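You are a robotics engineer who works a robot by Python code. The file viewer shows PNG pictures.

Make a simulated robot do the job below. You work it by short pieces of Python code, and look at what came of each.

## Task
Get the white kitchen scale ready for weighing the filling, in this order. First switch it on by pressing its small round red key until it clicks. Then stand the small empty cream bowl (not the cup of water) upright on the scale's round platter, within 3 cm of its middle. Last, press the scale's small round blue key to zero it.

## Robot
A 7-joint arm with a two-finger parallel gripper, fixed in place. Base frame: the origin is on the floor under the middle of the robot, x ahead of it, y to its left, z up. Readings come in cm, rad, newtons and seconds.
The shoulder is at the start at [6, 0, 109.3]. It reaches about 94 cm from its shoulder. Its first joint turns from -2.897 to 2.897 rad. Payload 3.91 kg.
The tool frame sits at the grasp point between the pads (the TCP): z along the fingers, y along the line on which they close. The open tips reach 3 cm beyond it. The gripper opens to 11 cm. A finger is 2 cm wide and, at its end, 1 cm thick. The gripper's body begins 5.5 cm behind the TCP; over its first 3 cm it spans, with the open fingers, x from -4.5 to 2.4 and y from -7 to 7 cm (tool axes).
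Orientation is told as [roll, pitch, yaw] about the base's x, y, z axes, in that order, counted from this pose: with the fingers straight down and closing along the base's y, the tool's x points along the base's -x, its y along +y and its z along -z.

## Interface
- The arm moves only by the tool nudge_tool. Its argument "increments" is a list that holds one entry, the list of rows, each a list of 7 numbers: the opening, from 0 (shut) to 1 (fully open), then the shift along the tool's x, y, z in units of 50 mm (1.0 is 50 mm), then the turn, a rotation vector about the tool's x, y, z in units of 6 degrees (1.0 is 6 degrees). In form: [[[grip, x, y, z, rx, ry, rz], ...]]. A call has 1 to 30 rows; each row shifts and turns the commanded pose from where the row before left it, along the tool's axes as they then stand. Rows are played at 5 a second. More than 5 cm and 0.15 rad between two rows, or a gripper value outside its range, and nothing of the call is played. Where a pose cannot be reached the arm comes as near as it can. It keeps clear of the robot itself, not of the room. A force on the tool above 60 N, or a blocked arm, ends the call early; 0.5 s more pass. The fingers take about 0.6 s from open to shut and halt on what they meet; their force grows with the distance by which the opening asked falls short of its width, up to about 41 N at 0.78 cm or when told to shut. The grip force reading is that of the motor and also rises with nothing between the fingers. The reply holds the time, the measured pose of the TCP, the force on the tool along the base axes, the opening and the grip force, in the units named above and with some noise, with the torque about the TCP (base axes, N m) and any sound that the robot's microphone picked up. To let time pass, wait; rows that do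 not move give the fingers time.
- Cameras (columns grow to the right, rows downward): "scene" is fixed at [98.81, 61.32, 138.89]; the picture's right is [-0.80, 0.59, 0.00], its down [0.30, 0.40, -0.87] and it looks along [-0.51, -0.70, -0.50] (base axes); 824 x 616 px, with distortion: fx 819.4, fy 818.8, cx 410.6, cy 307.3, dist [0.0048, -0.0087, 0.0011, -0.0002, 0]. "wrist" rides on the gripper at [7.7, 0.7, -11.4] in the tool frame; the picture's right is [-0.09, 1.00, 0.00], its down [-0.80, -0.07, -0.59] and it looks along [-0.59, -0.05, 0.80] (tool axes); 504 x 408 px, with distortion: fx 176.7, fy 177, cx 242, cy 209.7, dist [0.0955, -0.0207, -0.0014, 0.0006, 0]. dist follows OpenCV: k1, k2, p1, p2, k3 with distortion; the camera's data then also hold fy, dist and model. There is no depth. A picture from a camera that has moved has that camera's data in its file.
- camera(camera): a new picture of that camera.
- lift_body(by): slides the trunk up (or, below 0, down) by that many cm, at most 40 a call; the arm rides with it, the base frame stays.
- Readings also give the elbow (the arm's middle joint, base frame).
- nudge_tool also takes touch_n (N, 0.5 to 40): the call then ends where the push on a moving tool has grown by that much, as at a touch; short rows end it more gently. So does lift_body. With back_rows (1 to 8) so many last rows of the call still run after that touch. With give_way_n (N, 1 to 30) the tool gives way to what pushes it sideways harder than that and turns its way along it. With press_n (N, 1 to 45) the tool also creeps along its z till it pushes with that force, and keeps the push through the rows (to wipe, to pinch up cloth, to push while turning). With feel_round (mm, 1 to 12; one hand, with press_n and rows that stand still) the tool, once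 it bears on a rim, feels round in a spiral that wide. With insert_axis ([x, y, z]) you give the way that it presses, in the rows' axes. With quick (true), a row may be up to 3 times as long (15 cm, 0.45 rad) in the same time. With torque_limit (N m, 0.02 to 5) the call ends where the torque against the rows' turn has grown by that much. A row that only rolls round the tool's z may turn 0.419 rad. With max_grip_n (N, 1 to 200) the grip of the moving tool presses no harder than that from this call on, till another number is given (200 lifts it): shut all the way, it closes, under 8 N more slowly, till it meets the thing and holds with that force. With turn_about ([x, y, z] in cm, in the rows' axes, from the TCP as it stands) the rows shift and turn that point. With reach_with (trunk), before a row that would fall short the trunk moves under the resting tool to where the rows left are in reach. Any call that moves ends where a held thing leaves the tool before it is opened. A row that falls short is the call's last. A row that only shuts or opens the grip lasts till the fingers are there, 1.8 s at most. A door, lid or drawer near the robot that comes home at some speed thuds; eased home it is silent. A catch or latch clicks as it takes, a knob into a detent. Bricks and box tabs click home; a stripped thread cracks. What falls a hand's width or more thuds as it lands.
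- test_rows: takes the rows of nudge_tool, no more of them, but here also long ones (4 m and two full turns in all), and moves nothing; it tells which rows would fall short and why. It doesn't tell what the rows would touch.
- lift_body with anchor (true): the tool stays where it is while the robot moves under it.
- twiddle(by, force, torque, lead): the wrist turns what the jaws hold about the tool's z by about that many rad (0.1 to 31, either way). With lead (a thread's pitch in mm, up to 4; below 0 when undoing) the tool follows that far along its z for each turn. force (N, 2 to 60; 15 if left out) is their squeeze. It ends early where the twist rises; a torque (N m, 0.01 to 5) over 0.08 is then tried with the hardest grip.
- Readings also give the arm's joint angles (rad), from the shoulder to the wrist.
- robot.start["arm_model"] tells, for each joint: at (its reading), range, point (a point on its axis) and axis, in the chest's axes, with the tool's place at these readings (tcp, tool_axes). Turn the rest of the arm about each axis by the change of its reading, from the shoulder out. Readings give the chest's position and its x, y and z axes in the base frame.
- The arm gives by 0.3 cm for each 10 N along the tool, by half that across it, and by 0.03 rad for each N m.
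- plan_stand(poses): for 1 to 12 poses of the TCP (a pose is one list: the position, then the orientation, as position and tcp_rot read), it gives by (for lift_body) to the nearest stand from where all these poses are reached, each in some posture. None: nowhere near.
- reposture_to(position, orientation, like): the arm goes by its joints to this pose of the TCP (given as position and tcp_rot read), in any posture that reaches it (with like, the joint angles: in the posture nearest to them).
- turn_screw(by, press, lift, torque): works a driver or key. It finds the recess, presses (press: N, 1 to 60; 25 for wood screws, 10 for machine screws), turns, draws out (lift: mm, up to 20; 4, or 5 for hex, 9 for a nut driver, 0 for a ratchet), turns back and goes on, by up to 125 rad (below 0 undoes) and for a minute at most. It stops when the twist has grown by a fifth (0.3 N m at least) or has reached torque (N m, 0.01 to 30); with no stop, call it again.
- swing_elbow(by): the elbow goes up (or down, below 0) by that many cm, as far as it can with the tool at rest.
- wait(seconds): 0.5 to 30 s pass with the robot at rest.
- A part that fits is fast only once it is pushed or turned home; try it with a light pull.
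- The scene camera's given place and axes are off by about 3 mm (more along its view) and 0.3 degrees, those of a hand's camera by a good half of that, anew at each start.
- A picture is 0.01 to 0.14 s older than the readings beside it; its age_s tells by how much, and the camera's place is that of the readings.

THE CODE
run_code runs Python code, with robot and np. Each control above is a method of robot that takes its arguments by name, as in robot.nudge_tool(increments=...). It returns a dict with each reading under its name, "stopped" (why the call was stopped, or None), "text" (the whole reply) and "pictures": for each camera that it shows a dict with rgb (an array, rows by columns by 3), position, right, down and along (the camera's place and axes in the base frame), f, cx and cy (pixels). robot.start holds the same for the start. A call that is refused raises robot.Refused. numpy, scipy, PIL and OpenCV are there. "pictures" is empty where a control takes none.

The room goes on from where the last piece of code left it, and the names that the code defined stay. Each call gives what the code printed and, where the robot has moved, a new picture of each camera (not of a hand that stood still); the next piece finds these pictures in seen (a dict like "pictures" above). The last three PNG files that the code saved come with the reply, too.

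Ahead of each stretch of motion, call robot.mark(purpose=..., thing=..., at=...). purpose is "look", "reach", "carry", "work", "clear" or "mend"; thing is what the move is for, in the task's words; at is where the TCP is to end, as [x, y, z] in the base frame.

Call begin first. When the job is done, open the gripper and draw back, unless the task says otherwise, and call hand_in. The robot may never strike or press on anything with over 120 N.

Request:
begin()

```text
The code runs in /workdir/runs/start0.
time_s: 0.0
position: [46.39, -16.23, 115.57]
tcp_rot: [-0.003, 0.0, -0.001]
force: [-0.9, 0.0, 0.3]
torque: [-0.02, -0.02, 0.03]
opening: 10.99
finger_force: 0.0
joint angles: [0.321, 0.159, -0.068, 1.813, 0.012, 1.171, -0.393]
elbow: [15.19, -3.28, 146.35]
trunk travel left (down, up): [-53.8, 7.2]
chest position: [0.0, -0.0, 109.22]
chest axes: [[1.0, -0.0002, 0.0], [0.0002, 1.0, 0.0], [0.0, 0.0, 1.0]]
at 0 s; pictures: scene, wrist
```

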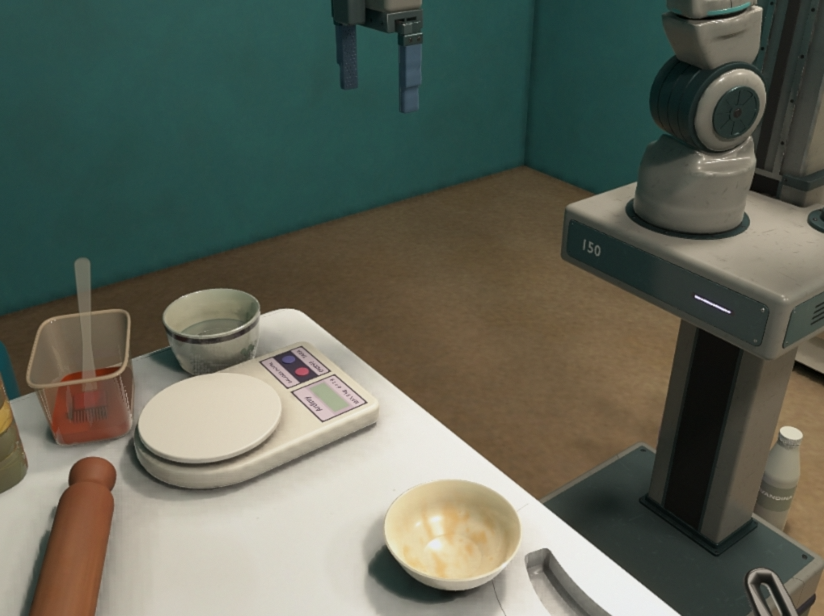

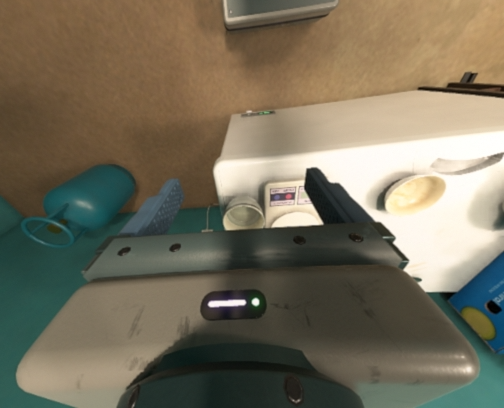

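```python
from PIL import Image
import cv2
S=robot.start
print(S.keys())
for k,v in S['pictures'].items():
    print(k,{a:b for a,b in v.items() if a!='rgb'})
print(S['arm_model'])
sc=S['pictures']['scene']['rgb']; wr=S['pictures']['wrist']['rgb']
def crop(im,x0,y0,x1,y1,s,name):
    Image.fromarray(im[y0:y1,x0:x1]).resize(((x1-x0)*s,(y1-y0)*s),Image.BICUBIC).save(name)
crop(sc,120,320,400,500,4,'a.png')
crop(sc,360,460,560,610,5,'b.png')
crop(wr,200,140,480,260,4,'c.png')
```

```text
dict_keys(['stopped', 'text', 'time_s', 'position', 'tcp_rot', 'force', 'torque', 'opening', 'finger_force', 'joint angles', 'elbow', 'trunk travel left (down, up)', 'chest position', 'chest axes', 'pictures', 'arm_model'])
scene {'position': array([ 98.81,  61.32, 138.89]), 'right': array([-0.8045,  0.5939,  0.    ]), 'down': array([ 0.297 ,  0.4023, -0.866 ]), 'along': array([-0.5143, -0.6967, -0.5   ]), 'f': 819.4, 'cx': 410.6, 'cy': 307.3, 'fy': 818.8, 'dist': array([ 0.0048, -0.0087,  0.0011, -0.0002,  0.    ]), 'model': 'radial', 'age_s': 0.097}
wrist {'position': array([ 38.7 , -15.42, 127.03]), 'right': array([ 8.850e-02,  9.961e-01, -1.000e-04]), 'down': array([ 0.8012, -0.0711,  0.5942]), 'along': array([ 0.5918, -0.0527, -0.8044]), 'f': 176.7, 'cx': 242.0, 'cy': 209.7, 'fy': 177.0, 'dist': array([ 0.0955, -0.0207, -0.0014,  0.0006,  0.    ]), 'model': 'radial', 'age_s': 0.049}
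{'at': [0.32027, 0.15813, -0.06789, 1.8127, 0.01187, 1.17129, -0.392], 'range': [[-2.86234, 2.86234], [-1.46608, 2.05949], [-2.56563, 2.56563], [0.03491, 2.56563], [-2.86234, 2.86234], [-2.00713, 2.00713], [-3.00197, 3.00197]], 'point': [[6.0, 0.0, -15.99], [6.0, 0.0, 0.01], [7.7, -0.57, 11.26], [15.13, -3.3, 36.94], [26.04, -7.77, 36.06], [46.3, -16.14, 26.8], [46.3, -16.14, 19.8]], 'axis': [[0.0, 0.0, -1.0], [0.3149, 0.9491, 0.0], [0.1494, -0.0496, 0.9875], [0.3778, 0.9258, -0.0107], [0.8514, -0.3519, -0.389], [0.3821, 0.9241, 0.0002], [0.0, 0.0002, -1.0]], 'slides': [False, False, False, False, False, False, False], 'tcp': [46.3, -16.14, 6.3], 'tool_axes': [[-1.0, 0.0, 0.0], [0.0, 1.0, 0.0002], [0.0, 0.0002, -1.0]]}
at 0 s; pictures: a.png, b.png, c.png
```

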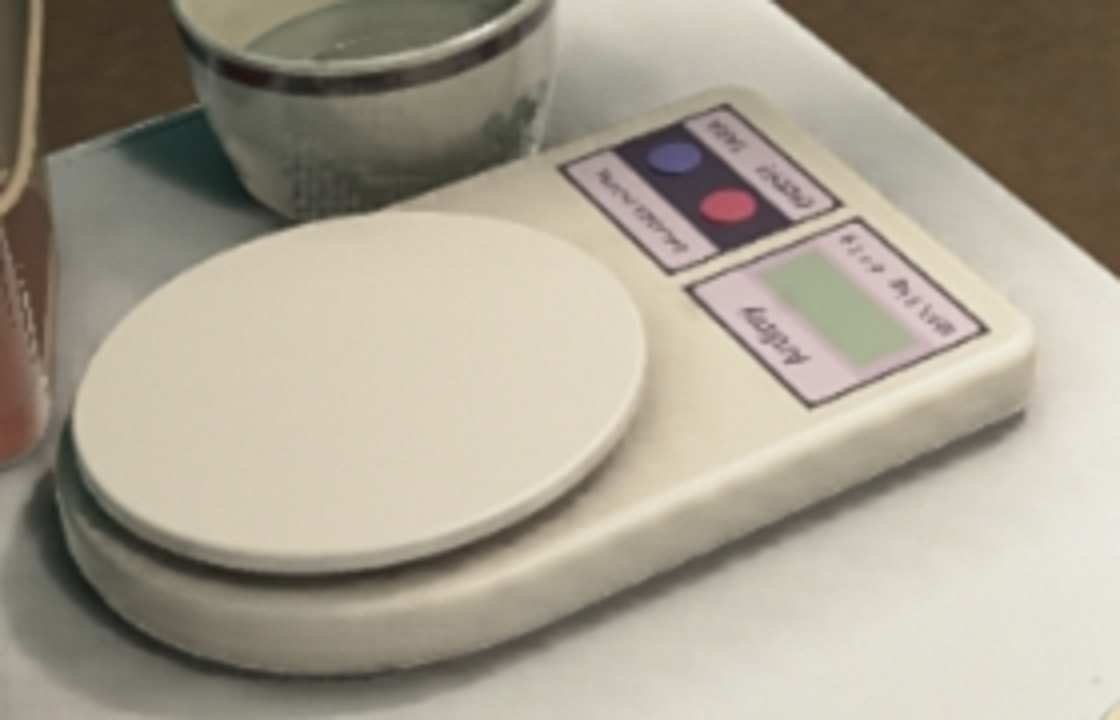

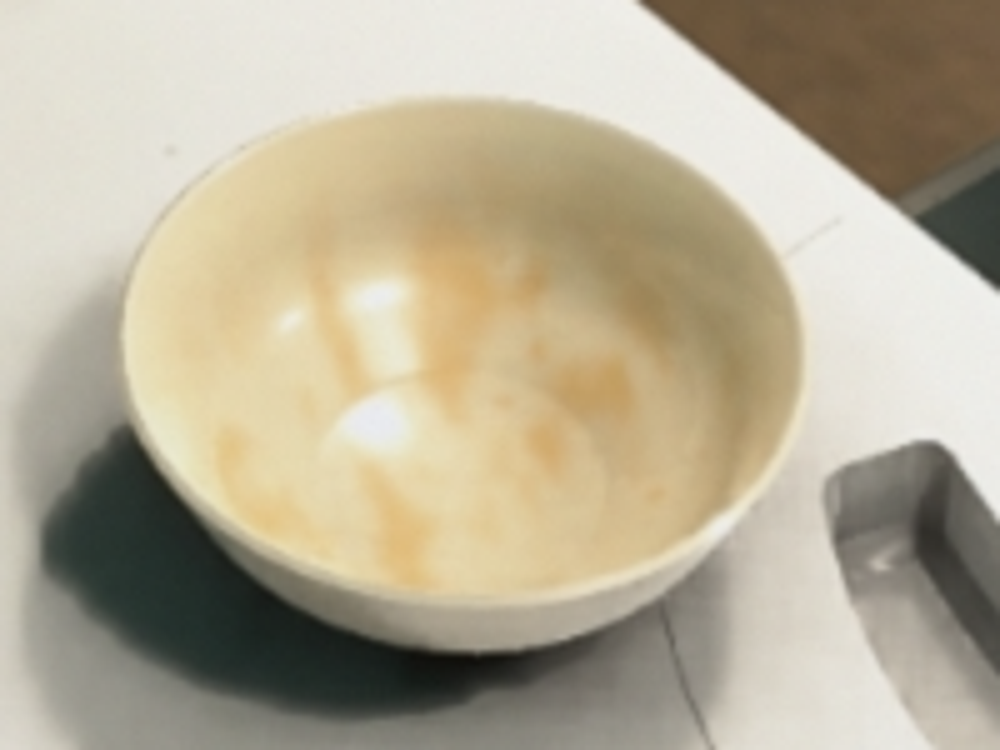

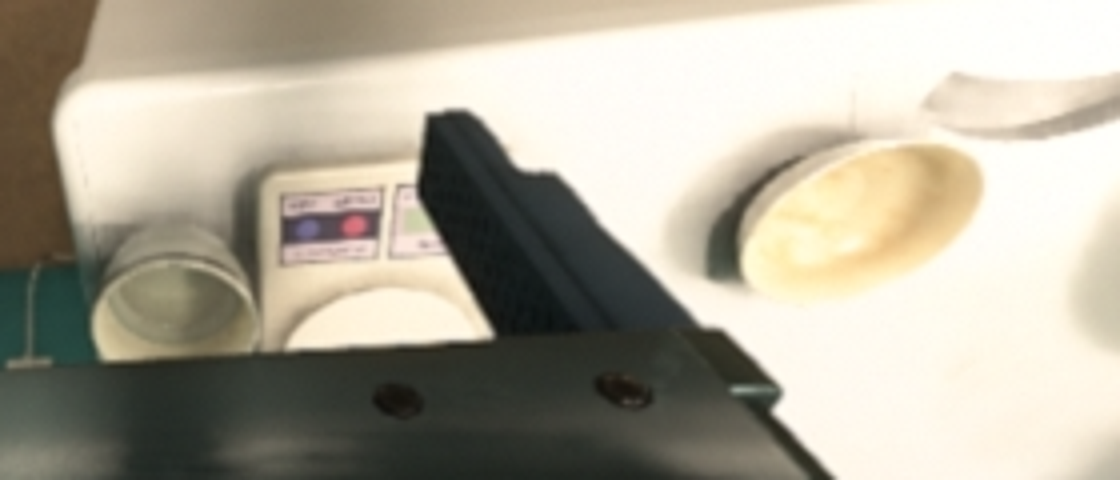

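```python
from scipy.spatial.transform import Rotation as Rot
from scipy.optimize import least_squares
def K(c): return np.array([[c['f'],0,c['cx']],[0,c['fy'],c['cy']],[0,0,1.]])
def RC(c): return np.array([c['right'],c['down'],c['along']]).T
def ray(c,uv):
    p=cv2.undistortPointsIter(np.array([[uv]],float),K(c),np.array(c['dist'],float),None,None,(3,100,1e-9))[0,0]
    d=RC(c)@np.array([p[0],p[1],1]); return np.array(c['position'],float),d/np.linalg.norm(d)
def proj(c,P):
    P=np.atleast_2d(P).astype(float); Q=(P-c['position'])@np.linalg.inv(RC(c)).T
    return cv2.projectPoints(Q,np.zeros(3),np.zeros(3),K(c),np.array(c['dist'],float))[0][:,0]
def tri(obs):
    A=np.zeros((3,3));b=np.zeros(3);rs=[ray(c,uv) for c,uv in obs]
    for o,d in rs:
        M=np.eye(3)-np.outer(d,d);A+=M;b+=M@o
    P=np.linalg.solve(A,b)
    return P,[np.linalg.norm(np.cross(P-o,d)) for o,d in rs]
def onz(c,uv,z):
    o,d=ray(c,uv); return o+d*(z-o[2])/d[2]
cs=S['pictures']['scene'];cw=S['pictures']['wrist']
def blob(im,uv,r,kind):
    x,y=int(uv[0]),int(uv[1]); p=im[y-r:y+r+1,x-r:x+r+1].astype(float)
    s=p[...,0]-p[...,1] if kind=='r' else p[...,2]-(p[...,0]+p[...,1])/2
    w=np.clip(s-0.6*s.max(),0,None); Y,X=np.mgrid[y-r:y+r+1,x-r:x+r+1]
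    return np.array([(w*X).sum()/w.sum(),(w*Y).sum()/w.sum()])
rs_=blob(sc,(302,371),10,'r'); bs_=blob(sc,(288,359),10,'b')
rw=blob(wr,(289,196),5,'r'); bw=blob(wr,(277,197),5,'b')
print(rs_,bs_,rw,bw)
print(tri([(cs,rs_),(cw,rw)]),tri([(cs,bs_),(cw,bw)]))
def un(pts,x0,y0,s): return [((x+.5)/s+x0-.5,(y+.5)/s+y0-.5) for x,y in pts]
rimS=un([(123,340),(140,255),(200,178),(300,122),(450,97),(600,122),(720,185),(785,265),(806,355),(785,450),(715,535),(600,590),(480,606),(350,586),(240,527),(160,445)],360,460,5)
rimW=un([(742,255),(760,205),(810,163),(870,142),(930,140),(975,160),(982,195),(950,245),(890,283),(820,302),(765,293)],200,140,4)
def fitc(obs,x0):
    def f(x): return [np.linalg.norm(onz(c,uv,x[2])[:2]-x[:2])-x[3] for c,pts in obs for uv in pts]
    r=least_squares(f,x0); return r.x,np.round(r.fun,2)
print(fitc([(cs,rimS),(cw,rimW)],[55,15,88,6]))
platS=un([(74,420),(100,340),(180,270),(290,225),(420,210),(540,232),(620,285),(646,350),(620,430),(540,495),(430,540),(310,555),(190,535),(110,485)],120,320,4)
platW=un([(287,345),(310,315),(350,294),(390,288),(430,293),(465,312)],200,140,4)
print(fitc([(cs,platS),(cw,platW)],[65,-10,88,7]))
```

```text
[301.66588835 371.056782  ] [288.40760444 359.01048349] [288.07501172 196.0281294 ] [276.26486486 196.83567568]
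(array([64.22220933, -5.69880637, 87.81179639]), [np.float64(0.011946284169120767), np.float64(0.011946284169142842)]) (array([64.20490997, -8.70966187, 87.78307782]), [np.float64(0.013910201302573599), np.float64(0.013910201302548077)])
(array([66.30587516, 23.13873618, 88.99989619,  5.78339435]), array([-0.11, -0.07, -0.05, -0.06, -0.08, -0.08, -0.02, -0.05, -0.12,
       -0.09, -0.01,  0.01,  0.02, -0.02, -0.16, -0.18, -0.09,  0.37,
        0.48,  0.07, -0.29, -0.17,  0.07,  0.35,  0.28,  0.11, -0.11]))
(array([72.83139299, -9.40594778, 83.89968475,  7.64331207]), array([ 0.85,  0.93,  0.84,  0.54,  0.02, -0.55, -0.85, -0.84, -0.54,
       -0.34, -0.04,  0.19,  0.37,  0.54, -2.71, -4.98, -2.85,  0.09,
        3.12,  6.22]))
at 0 s; pictures: none, as the robot has not moved
```

```python
def fitz(c,pts,z):
    P=np.array([onz(c,uv,z)[:2] for uv in pts])
    r=least_squares(lambda x:np.linalg.norm(P-x[:2],axis=1)-x[2],[*P.mean(0),5]); return np.round(r.x,2),np.round(r.fun.std(),3)
for z in (87,88,89,90,91):
    print(z,'plat',fitz(cs,platS,z),fitz(cw,platW,z),'bowl',fitz(cs,rimS,z),fitz(cw,rimW,z))
for uv in un([(728,104),(560,166),(671,274),(843,207),(860,218),(688,290),(811,407),(989,330),(1030,325),(740,85)],120,320,4): print(np.round(onz(cs,uv,87.7),2))
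for z in (83,84,84.5,85,86): print(z,[np.round(onz(cs,uv,z),1) for uv in un([(1025,410),(600,605),(800,512)],120,320,4)])
cupS=[(163,319),(175,302),(200,291),(225,288),(250,294),(260,306),(252,322),(228,333),(200,336),(175,332)]
cupW=un([(93,322),(110,280),(145,260),(185,257),(225,270),(252,300),(260,330)],200,140,4)
for z in (90,91,92,93,94): print(z,fitz(cs,cupS,z),fitz(cw,cupW,z))
crop(sc,300,0,460,130,6,'a.png')
crop(wr,60,140,440,300,3,'b.png')
```

```text
87 plat (array([74.98, -5.82,  7.27]), np.float64(0.117)) (array([77.44, -2.96,  7.31]), np.float64(0.06)) bowl (array([64.99, 21.63,  5.95]), np.float64(0.054)) (array([67.8 , 25.13,  6.19]), np.float64(0.245))
88 plat (array([75.44, -4.53,  7.13]), np.float64(0.114)) (array([76.47, -3.28,  7.12]), np.float64(0.059)) bowl (array([65.64, 22.4 ,  5.83]), np.float64(0.053)) (array([67.07, 24.12,  6.04]), np.float64(0.239))
89 plat (array([75.89, -3.23,  6.99]), np.float64(0.112)) (array([75.5 , -3.59,  6.94]), np.float64(0.057)) bowl (array([66.29, 23.16,  5.72]), np.float64(0.052)) (array([66.35, 23.11,  5.88]), np.float64(0.233))
90 plat (array([76.35, -1.94,  6.85]), np.float64(0.11)) (array([74.53, -3.9 ,  6.76]), np.float64(0.056)) bowl (array([66.94, 23.93,  5.6 ]), np.float64(0.051)) (array([65.62, 22.09,  5.73]), np.float64(0.227))
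91 plat (array([76.81, -0.64,  6.71]), np.float64(0.108)) (array([73.57, -4.21,  6.58]), np.float64(0.054)) bowl (array([67.59, 24.69,  5.49]), np.float64(0.05)) (array([64.89, 21.08,  5.57]), np.float64(0.221))
[ 61.55 -10.36  87.7 ]
[ 66.95 -10.35  87.7 ]
[66.97 -3.94 87.7 ]
[61.63 -3.9  87.7 ]
[61.54 -3.17 87.7 ]
[66.97 -3.03 87.7 ]
[66.94  3.2  87.7 ]
[61.54  3.17 87.7 ]
[60.56  3.63 87.7 ]
[ 60.75 -11.05  87.7 ]
83 [array([59.4,  1.5, 83. ]), array([72.5,  1.6, 83. ]), array([66.6,  1.5, 83. ])]
84 [array([60.1,  2.5, 84. ]), array([73. ,  2.7, 84. ]), array([67.1,  2.6, 84. ])]
84.5 [array([60.4,  3.1, 84.5]), array([73.2,  3.2, 84.5]), array([67.4,  3.1, 84.5])]
85 [array([60.8,  3.6, 85. ]), array([73.4,  3.8, 85. ]), array([67.7,  3.7, 85. ])]
86 [array([61.5,  4.7, 86. ]), array([73.9,  4.8, 86. ]), array([68.3,  4.7, 86. ])]
90 (array([ 67.92, -19.98,   5.62]), np.float64(0.08)) (array([ 69.78, -17.8 ,   5.69]), np.float64(0.093))
91 (array([ 68.55, -18.32,   5.5 ]), np.float64(0.079)) (array([ 68.94, -17.73,   5.53]), np.float64(0.091))
92 (array([ 69.18, -16.65,   5.39]), np.float64(0.077)) (array([ 68.1 , -17.67,   5.38]), np.float64(0.088))
93 (array([ 69.81, -14.99,   5.27]), np.float64(0.075)) (array([ 67.26, -17.6 ,   5.22]), np.float64(0.086))
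94 (array([ 70.44, -13.33,   5.16]), np.float64(0.074)) (array([ 66.43, -17.54,   5.07]), np.float64(0.083))
at 0 s; pictures: a.png, b.png
```

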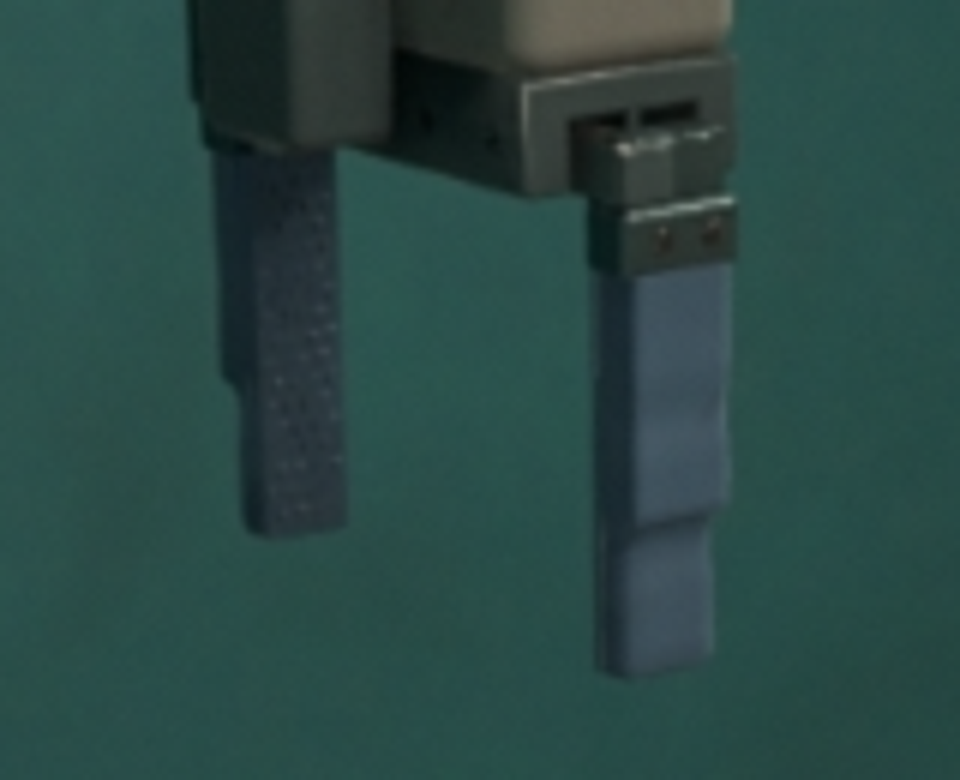

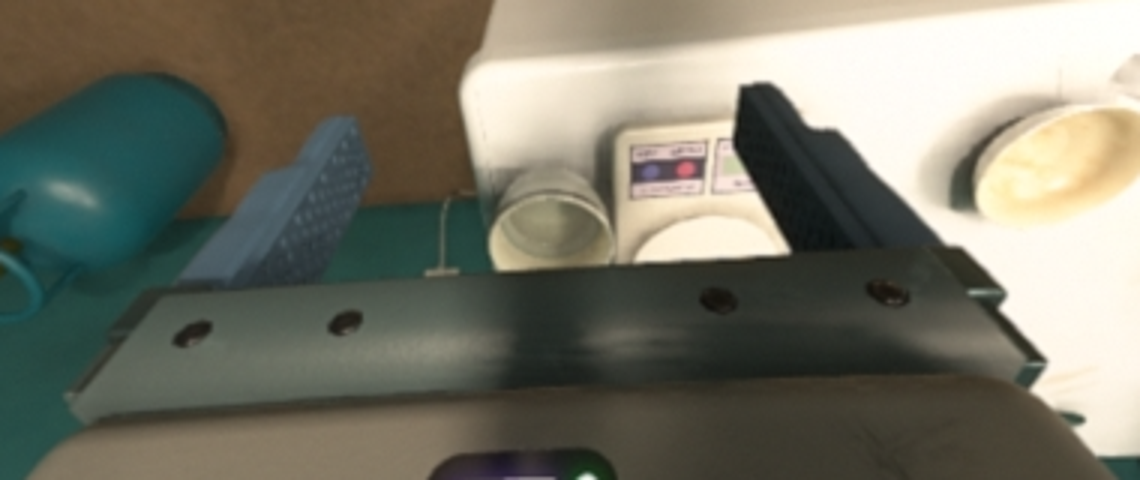

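```python
R0=np.diag([-1.,1,-1])
def Rof(rpy): return Rot.from_euler('xyz',rpy).as_matrix()@R0
def rpyof(R): return Rot.from_matrix(R@R0.T).as_euler('xyz')
st={'p':np.array(S['position'],float),'R':Rof(S['tcp_rot']),'g':1.0}
def upd(r):
    st['p']=np.array(r['position'],float); st['R']=Rof(r['tcp_rot']); st['r']=r
def torows(poses,p=None,R=None):
    p=st['p'] if p is None else p; R=st['R'] if R is None else R; rows=[]
    for q,Q,g in poses:
        rows.append([float(g),*map(float,R.T@(q-p)/5),*map(float,Rot.from_matrix(R.T@Q).as_rotvec()/np.radians(6))]); p,R=q,Q
    return rows
def ease(t): return t*t*(3-2*t)
def curve(ctrl,R1,g1,n,p=None,R=None,g0=None,rs=(0,1),gs=(0,1)):
    from math import comb
    p=st['p'] if p is None else p; R=st['R'] if R is None else R; g0=st['g'] if g0 is None else g0
    C=np.array([p,*ctrl],float); m=len(C)-1; u=np.linspace(0,1,400)
    B=sum(comb(m,i)*(u**i*(1-u)**(m-i))[:,None]*C[i] for i in range(m+1))
    L=np.r_[0,np.cumsum(np.linalg.norm(np.diff(B,axis=0),axis=1))]; L/=max(L[-1],1e-9)
    rv=Rot.from_matrix(R.T@R1).as_rotvec(); out=[]
    for i in range(1,n+1):
        t=i/n; s=ease(t); q=np.array([np.interp(s,L,B[:,k]) for k in range(3)])
        a=ease(np.clip((t-rs[0])/(rs[1]-rs[0]),0,1)); b=np.clip((t-gs[0])/(gs[1]-gs[0]),0,1)
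        out.append((q,R@Rot.from_rotvec(rv*a).as_matrix(),g0+(g1-g0)*b))
    return out
def play(poses,**kw):
    r=robot.nudge_tool(increments=[torows(poses)],**kw); upd(r); st['g']=poses[-1][2]; print(r['text']); return r
red=np.array([64.22,-5.70,87.8]); blue=np.array([64.2,-8.71,87.8])
tgt=red+[0,0,6]
P=curve([tgt+[0,0,10],tgt],Rof([0,0,0]),0.0,13,gs=(0.1,0.7))
print(robot.test_rows(increments=[torows(P)])['text'])
robot.mark(purpose='reach',thing="the scale's red key",at=list(tgt))
r1=play(P)
```

```text
every row is in reach
time_s: 3.1
position: [64.05, -5.57, 93.81]
tcp_rot: [0.002, 0.003, -0.002]
force: [-0.3, 0.7, -0.6]
torque: [0.01, 0.04, -0.02]
opening: 0.01
finger_force: 28.3
joint angles: [0.096, 0.771, 0.0, 1.497, 0.002, 0.876, -0.096]
elbow: [35.27, -2.51, 133.76]
joints allow a turn about the tool's z of: [3.665, -3.491]
trunk travel left (down, up): [-53.8, 7.2]
chest position: [0.0, 0.01, 109.22]
chest axes: [[1.0, 0.0, 0.0], [0.0, 1.0, -0.0001], [0.0, 0.0001, 1.0]]
at 3 s; pictures: scene, wrist
```

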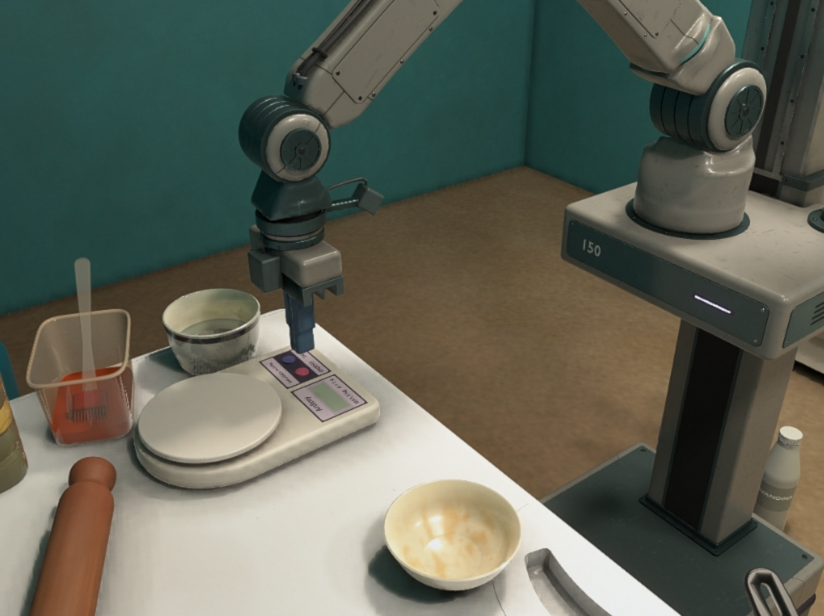

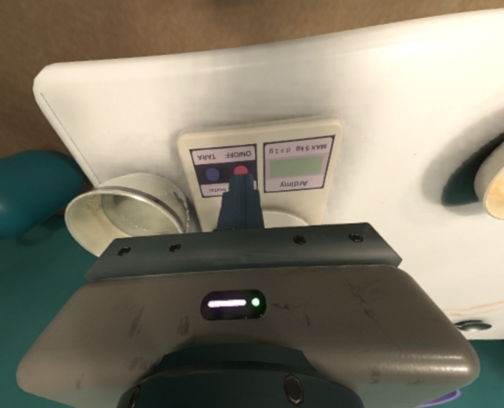

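```python
cw1=seen['wrist'];cs1=seen['scene']
bw1=blob(cw1['rgb'],(212,174),9,'b'); print(bw1,proj(cw1,blue),proj(cw1,red))
print(tri([(cs,bs_),(cw,bw),(cw1,bw1)]))
def ov(c,box,s,pts,name):
    x0,y0,x1,y1=box
    im=np.array(Image.fromarray(c['rgb'][y0:y1,x0:x1]).resize(((x1-x0)*s,(y1-y0)*s),Image.BICUBIC))
    if len(pts):
      for u,v in proj(c,np.array(pts)):
        cv2.circle(im,(int((u-x0+.5)*s),int((v-y0+.5)*s)),2,(0,255,0),-1)
    Image.fromarray(im).save(name)
tip=[st['p']+st['R']@np.array([a,b,3]) for a in(-1,1) for b in(-1,0,1)]
ov(cw1,(180,130,340,230),6,tip+[red,blue],'a.png')
ov(cs1,(250,310,380,430),8,tip+[red,blue],'b.png')
```

```text
[211.99171975 174.14522293] [[211.12140336 173.3372987 ]] [[239.50603282 171.22916011]]
(array([64.24263122, -8.67076762, 87.7988873 ]), [np.float64(0.030551474905512924), np.float64(0.0545621483131557), np.float64(0.06327394712441843)])
at 3 s; pictures: a.png, b.png
```

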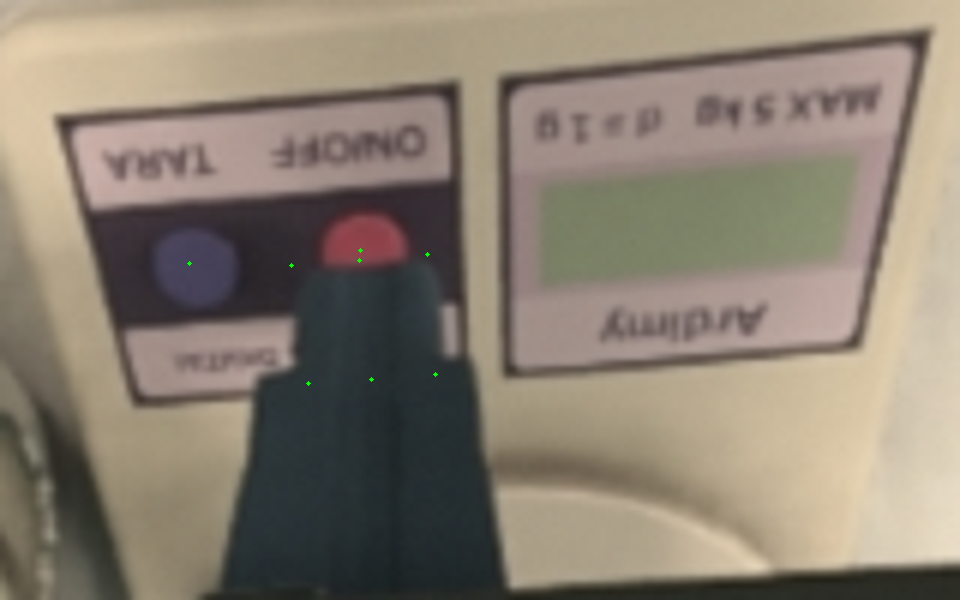

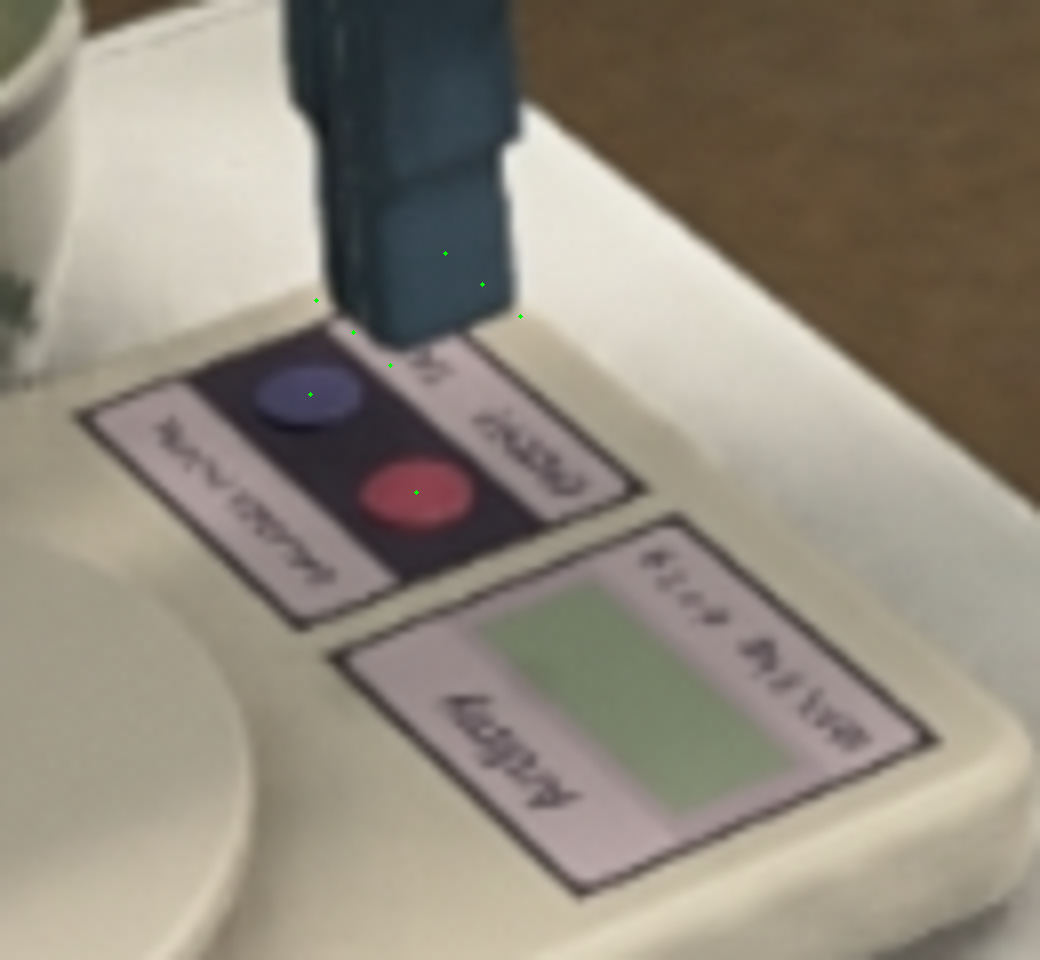

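```python
Rv=Rof([0,0,0]); st['R']=Rv
xy=[64.2,-5.66]
zs=[93.3,92.8,92.3,91.8,91.4,91.15]+list(np.arange(91.0,89.95,-0.15))
zs+= [zs[-1]+1.2,zs[-1]+3.2]
robot.mark(purpose='work',thing="the scale's red key",at=[*xy,90.6])
r2=play([(np.array([*xy,z]),Rv,0.0) for z in zs],touch_n=6,back_rows=2)
```

```text
time_s: 6.9
position: [64.44, -5.32, 93.85]
tcp_rot: [0.001, 0.0, 0.001]
force: [0.3, 0.0, 1.0]
torque: [0.02, -0.01, -0.05]
opening: 0.01
finger_force: 28.7
joint angles: [0.093, 0.773, 0.0, 1.491, 0.002, 0.878, -0.093]
elbow: [35.03, -2.58, 134.01]
joints allow a turn about the tool's z of: [3.665, -3.491]
a touch in row 13; it went on from row 14
trunk travel left (down, up): [-53.8, 7.2]
chest position: [-0.01, -0.0, 109.22]
chest axes: [[1.0, 0.0, 0.0001], [0.0, 1.0, 0.0], [-0.0001, 0.0, 1.0]]
heard: click
at 7 s; pictures: scene, wrist
```

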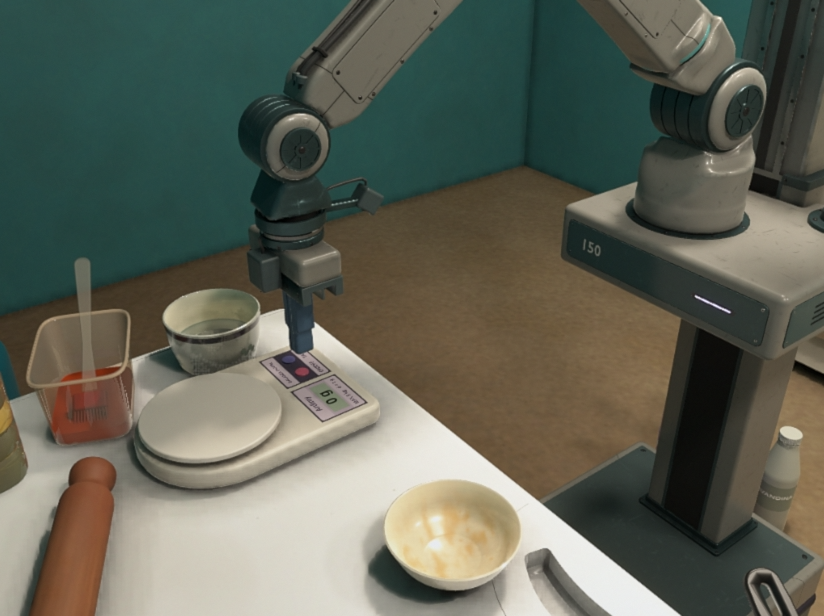

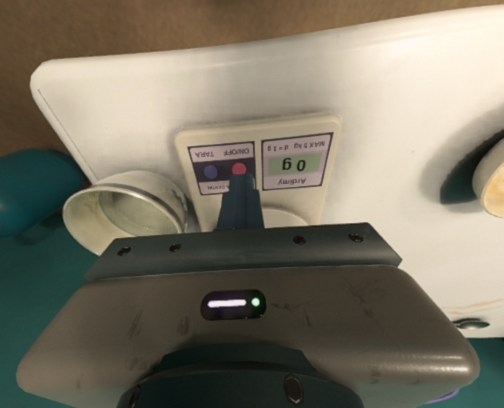

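```python
botS=un([(325,440),(360,392),(430,372),(520,385),(580,425),(605,490)],360,460,5)
for z in (84.5,85,85.5,86): print(z,fitz(cs,botS,z))
bc=np.array([66.3,23.15])
# outer silhouette -> bound of radius at each height
sil=un([(215,540),(250,575),(300,612),(380,643),(460,655),(540,648),(620,622),(680,583)],360,460,5)
for z in np.arange(84.5,89.1,0.5):
    print(z,np.round([np.linalg.norm(onz(cs,uv,z)[:2]-bc) for uv in sil],2))
th=np.linspace(0,2*np.pi,50)
circ=lambda c,r,z:[[c[0]+r*np.cos(t),c[1]+r*np.sin(t),z] for t in th]
ov(seen['scene'],(360,460,560,610),5,circ(bc,5.75,89)+circ(bc,2.4,85.3),'a.png')
ov(seen['wrist'],(420,110,504,240),7,circ(bc,5.75,89),'b.png')
for az in (90,120,135,180):
    u=np.array([np.cos(np.radians(az)),np.sin(np.radians(az))])
    rpy=[-np.radians(22),0,np.radians(az-90)]
    print(az,robot.plan_stand(poses=[[*(bc+6*u),90,*rpy],[*(np.array([75.7,-3.5])+6*u),94,*rpy],[*(np.array([75.7,-3.5])+7*u),100,*rpy]])['text'])
```

```text
84.5 (array([65.65, 22.36,  2.53]), np.float64(0.046))
85 (array([65.96, 22.72,  2.5 ]), np.float64(0.046))
85.5 (array([66.26, 23.08,  2.48]), np.float64(0.045))
86 (array([66.57, 23.44,  2.46]), np.float64(0.045))
84.5 [4.19 3.75 3.35 2.94 2.84 2.97 3.39 3.93]
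85.0 [4.25 3.91 3.62 3.34 3.27 3.35 3.64 4.04]
85.5 [4.35 4.11 3.93 3.75 3.71 3.75 3.93 4.2 ]
86.0 [4.5  4.35 4.27 4.16 4.14 4.15 4.25 4.4 ]
86.5 [4.69 4.62 4.62 4.58 4.58 4.56 4.58 4.63]
87.0 [4.92 4.92 4.98 5.   5.01 4.98 4.94 4.9 ]
87.5 [5.17 5.24 5.36 5.42 5.45 5.39 5.31 5.19]
88.0 [5.46 5.58 5.75 5.85 5.88 5.81 5.68 5.5 ]
88.5 [5.76 5.93 6.14 6.27 6.32 6.24 6.07 5.84]
89.0 [6.09 6.29 6.54 6.7  6.75 6.66 6.46 6.18]
90 by: None
120 by: 0.0
135 by: 0.0
180 by: 0.0
at 7 s; pictures: scene, wrist, a.png, b.png
```

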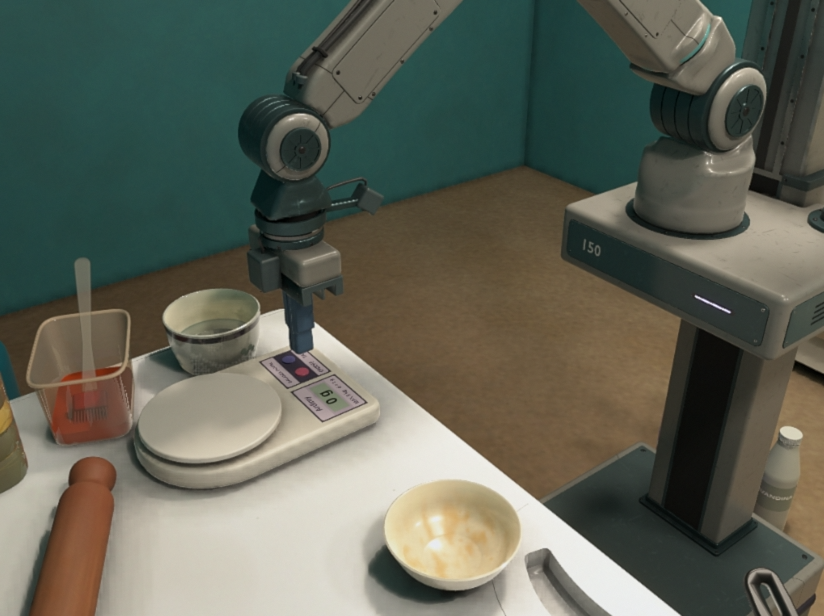

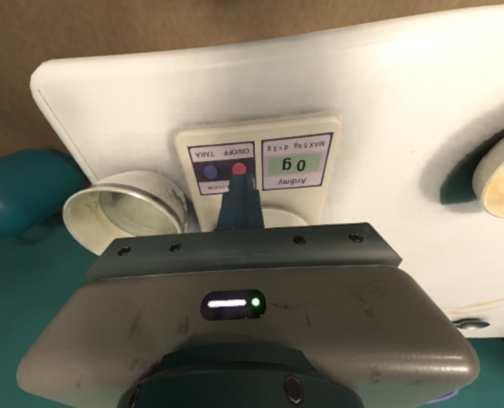

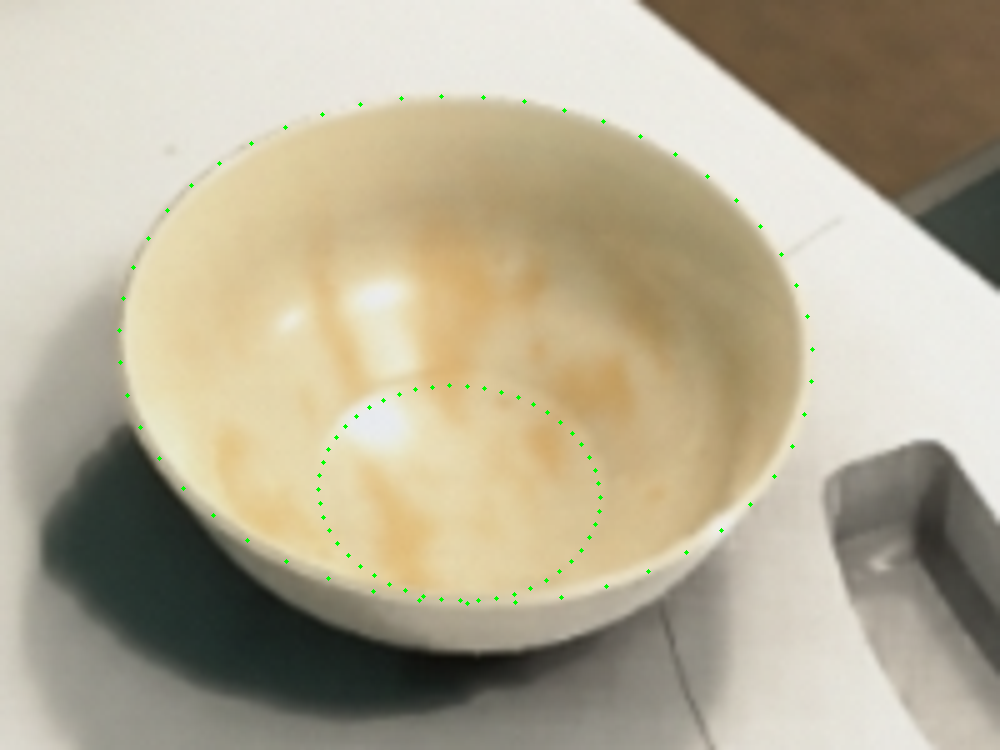

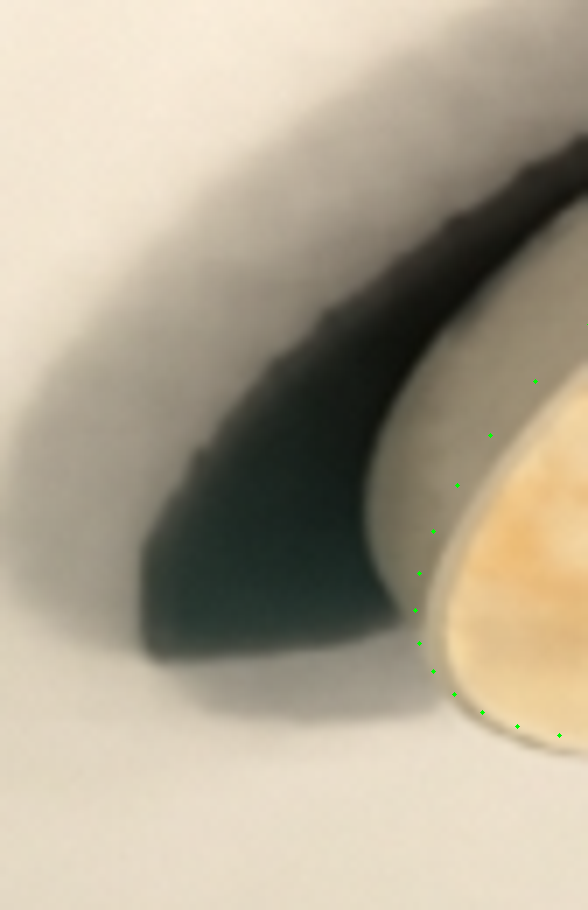

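```python
az=np.radians(135); u=np.array([np.cos(az),np.sin(az)])
Rg=Rof([-np.radians(22),0,az-np.pi/2])
G=np.array([*(bc+5.92*u),89.75]); pre=G-4.5*Rg[:,2]
P=curve([st['p']+[0,2,6],pre-6*Rg[:,2],pre],Rg,0.32,14,gs=(0.2,0.7))
print(robot.test_rows(increments=[torows(P)])['text'])
robot.mark(purpose='reach',thing="the small empty cream bowl",at=list(G))
r3=play(P)
```

```text
every row is in reach
time_s: 10.2
position: [60.57, 28.35, 93.96]
tcp_rot: [-0.382, 0.0, 0.789]
force: [0.5, -0.1, 0.3]
torque: [-0.01, 0.02, -0.01]
opening: 3.52
finger_force: 0.1
joint angles: [-0.621, 0.82, -0.033, 1.447, -0.471, 0.857, 0.12]
elbow: [30.83, 17.56, 132.53]
joints allow a turn about the tool's z of: [3.84, -3.491]
trunk travel left (down, up): [-53.8, 7.2]
chest position: [0.0, 0.02, 109.22]
chest axes: [[1.0, 0.0, 0.0], [0.0, 1.0, -0.0002], [0.0, 0.0002, 1.0]]
at 10 s; pictures: scene, wrist
```

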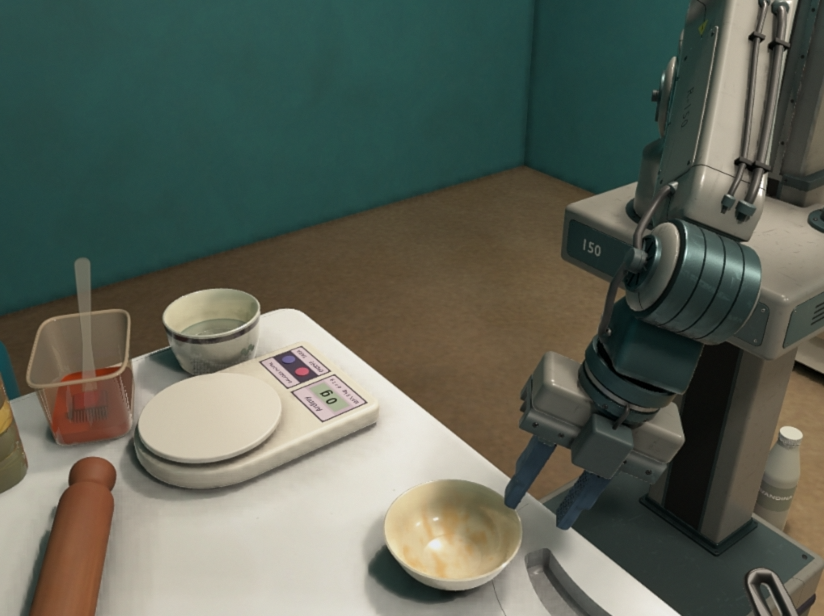

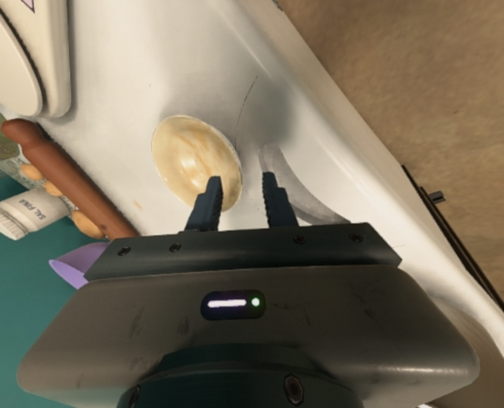

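```python
cw3=seen['wrist']
ov(cw3,(130,95,310,235),6,circ(bc,5.72,89),'a.png')
```

```text
at 10 s; pictures: a.png
```

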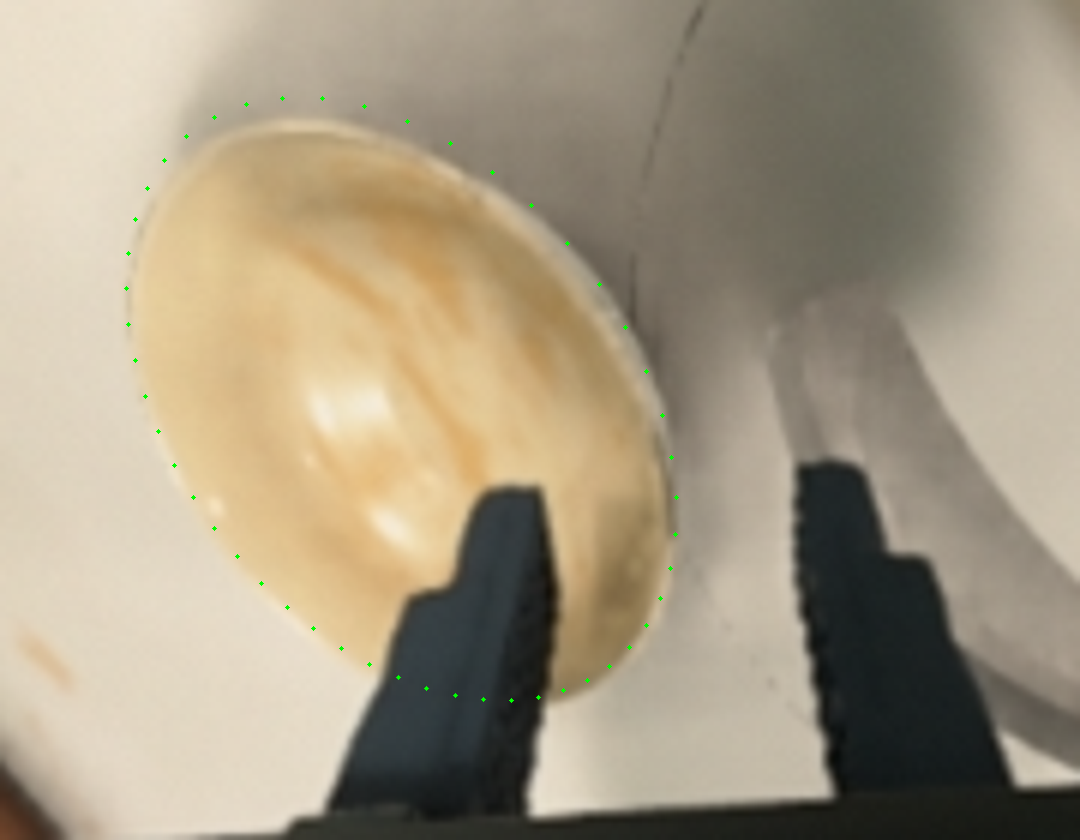

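```python
rimW3=un([(129,300),(143,225),(175,168),(230,131),(300,118),(380,132),(460,170),(540,228),(605,305),(650,390),(675,490),(670,580),(635,655),(570,698),(370,668),(285,607),(213,527),(158,430)],130,95,6)
x,res=fitc([(cs,rimS),(cw3,rimW3)],[66,23,89,5.7]);print(x,res)
```

```text
[66.3541368  23.29732757 89.10679408  5.67731294] [ 0.04  0.1   0.12  0.11  0.07  0.03  0.06 -0.01 -0.09 -0.07  0.01  0.04
  0.06  0.05 -0.06 -0.05  0.02 -0.03 -0.03 -0.06 -0.07 -0.08 -0.08 -0.01
  0.02  0.02  0.02  0.03  0.08  0.05 -0.08 -0.11 -0.08 -0.02]
at 10 s; pictures: none, as the robot has not moved
```

```python
bc=np.array([66.36,23.3]); G=np.array([*(bc+5.85*u),89.8])
st['R']=Rg
P=curve([G],Rg,0.28,7)
robot.mark(purpose='reach',thing="the small empty cream bowl",at=list(G))
r4=play(P,touch_n=6)
if not r4['stopped'] and 'touch' not in r4['text']:
    r5=robot.nudge_tool(increments=[[[0,0,0,0,0,0,0]]],max_grip_n=25); upd(r5); st['g']=0; print(r5['text'])
```

```text
time_s: 12.7
position: [62.31, 27.45, 89.88]
tcp_rot: [-0.382, 0.0, 0.787]
force: [-0.4, 0.4, 0.4]
torque: [-0.02, -0.01, 0.02]
opening: 3.25
finger_force: 0.2
joint angles: [-0.597, 0.904, -0.044, 1.41, -0.48, 0.801, 0.117]
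elbow: [32.75, 17.72, 129.92]
joints allow a turn about the tool's z of: [3.84, -3.491]
trunk travel left (down, up): [-53.8, 7.2]
chest position: [0.0, 0.02, 109.22]
chest axes: [[1.0, 0.0, 0.0], [0.0, 1.0, -0.0001], [0.0, 0.0001, 1.0]]
time_s: 14.0
position: [62.42, 27.31, 90.15]
tcp_rot: [-0.403, -0.003, 0.785]
force: [0.8, -1.8, 5.9]
mean force: [0.39, -0.33, 1.59]
torque: [-0.48, -0.41, -0.05]
opening: 0.42
finger_force: 36.2
joint angles: [-0.613, 0.904, -0.058, 1.41, -0.494, 0.805, 0.134]
elbow: [32.47, 18.35, 129.71]
joints allow a turn about the tool's z of: [3.84, -3.491]
trunk travel left (down, up): [-53.8, 7.2]
chest position: [-0.03, -0.0, 109.23]
chest axes: [[1.0, -0.0004, 0.0003], [0.0004, 1.0, 0.0], [-0.0003, 0.0, 1.0]]
at 14 s; pictures: scene, wrist
```

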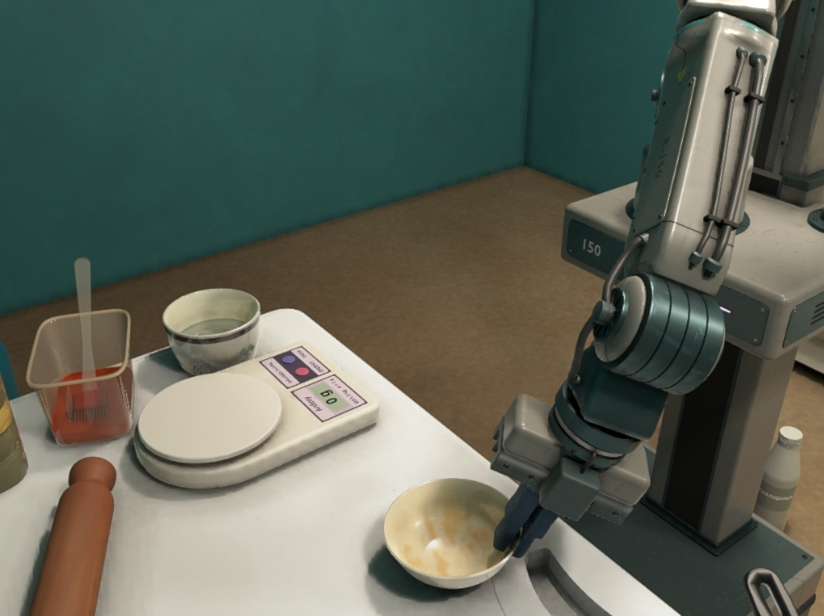

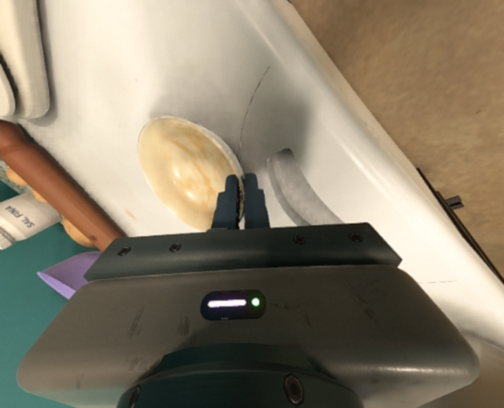

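```python
cs5=seen['scene'];cw5=seen['wrist']
ov(cs5,(360,460,560,610),5,circ(bc,5.68,89.1),'a.png')
ov(cw5,(120,95,300,235),6,circ(bc,5.68,89.1),'b.png')
```

```text
at 14 s; pictures: a.png, b.png
```

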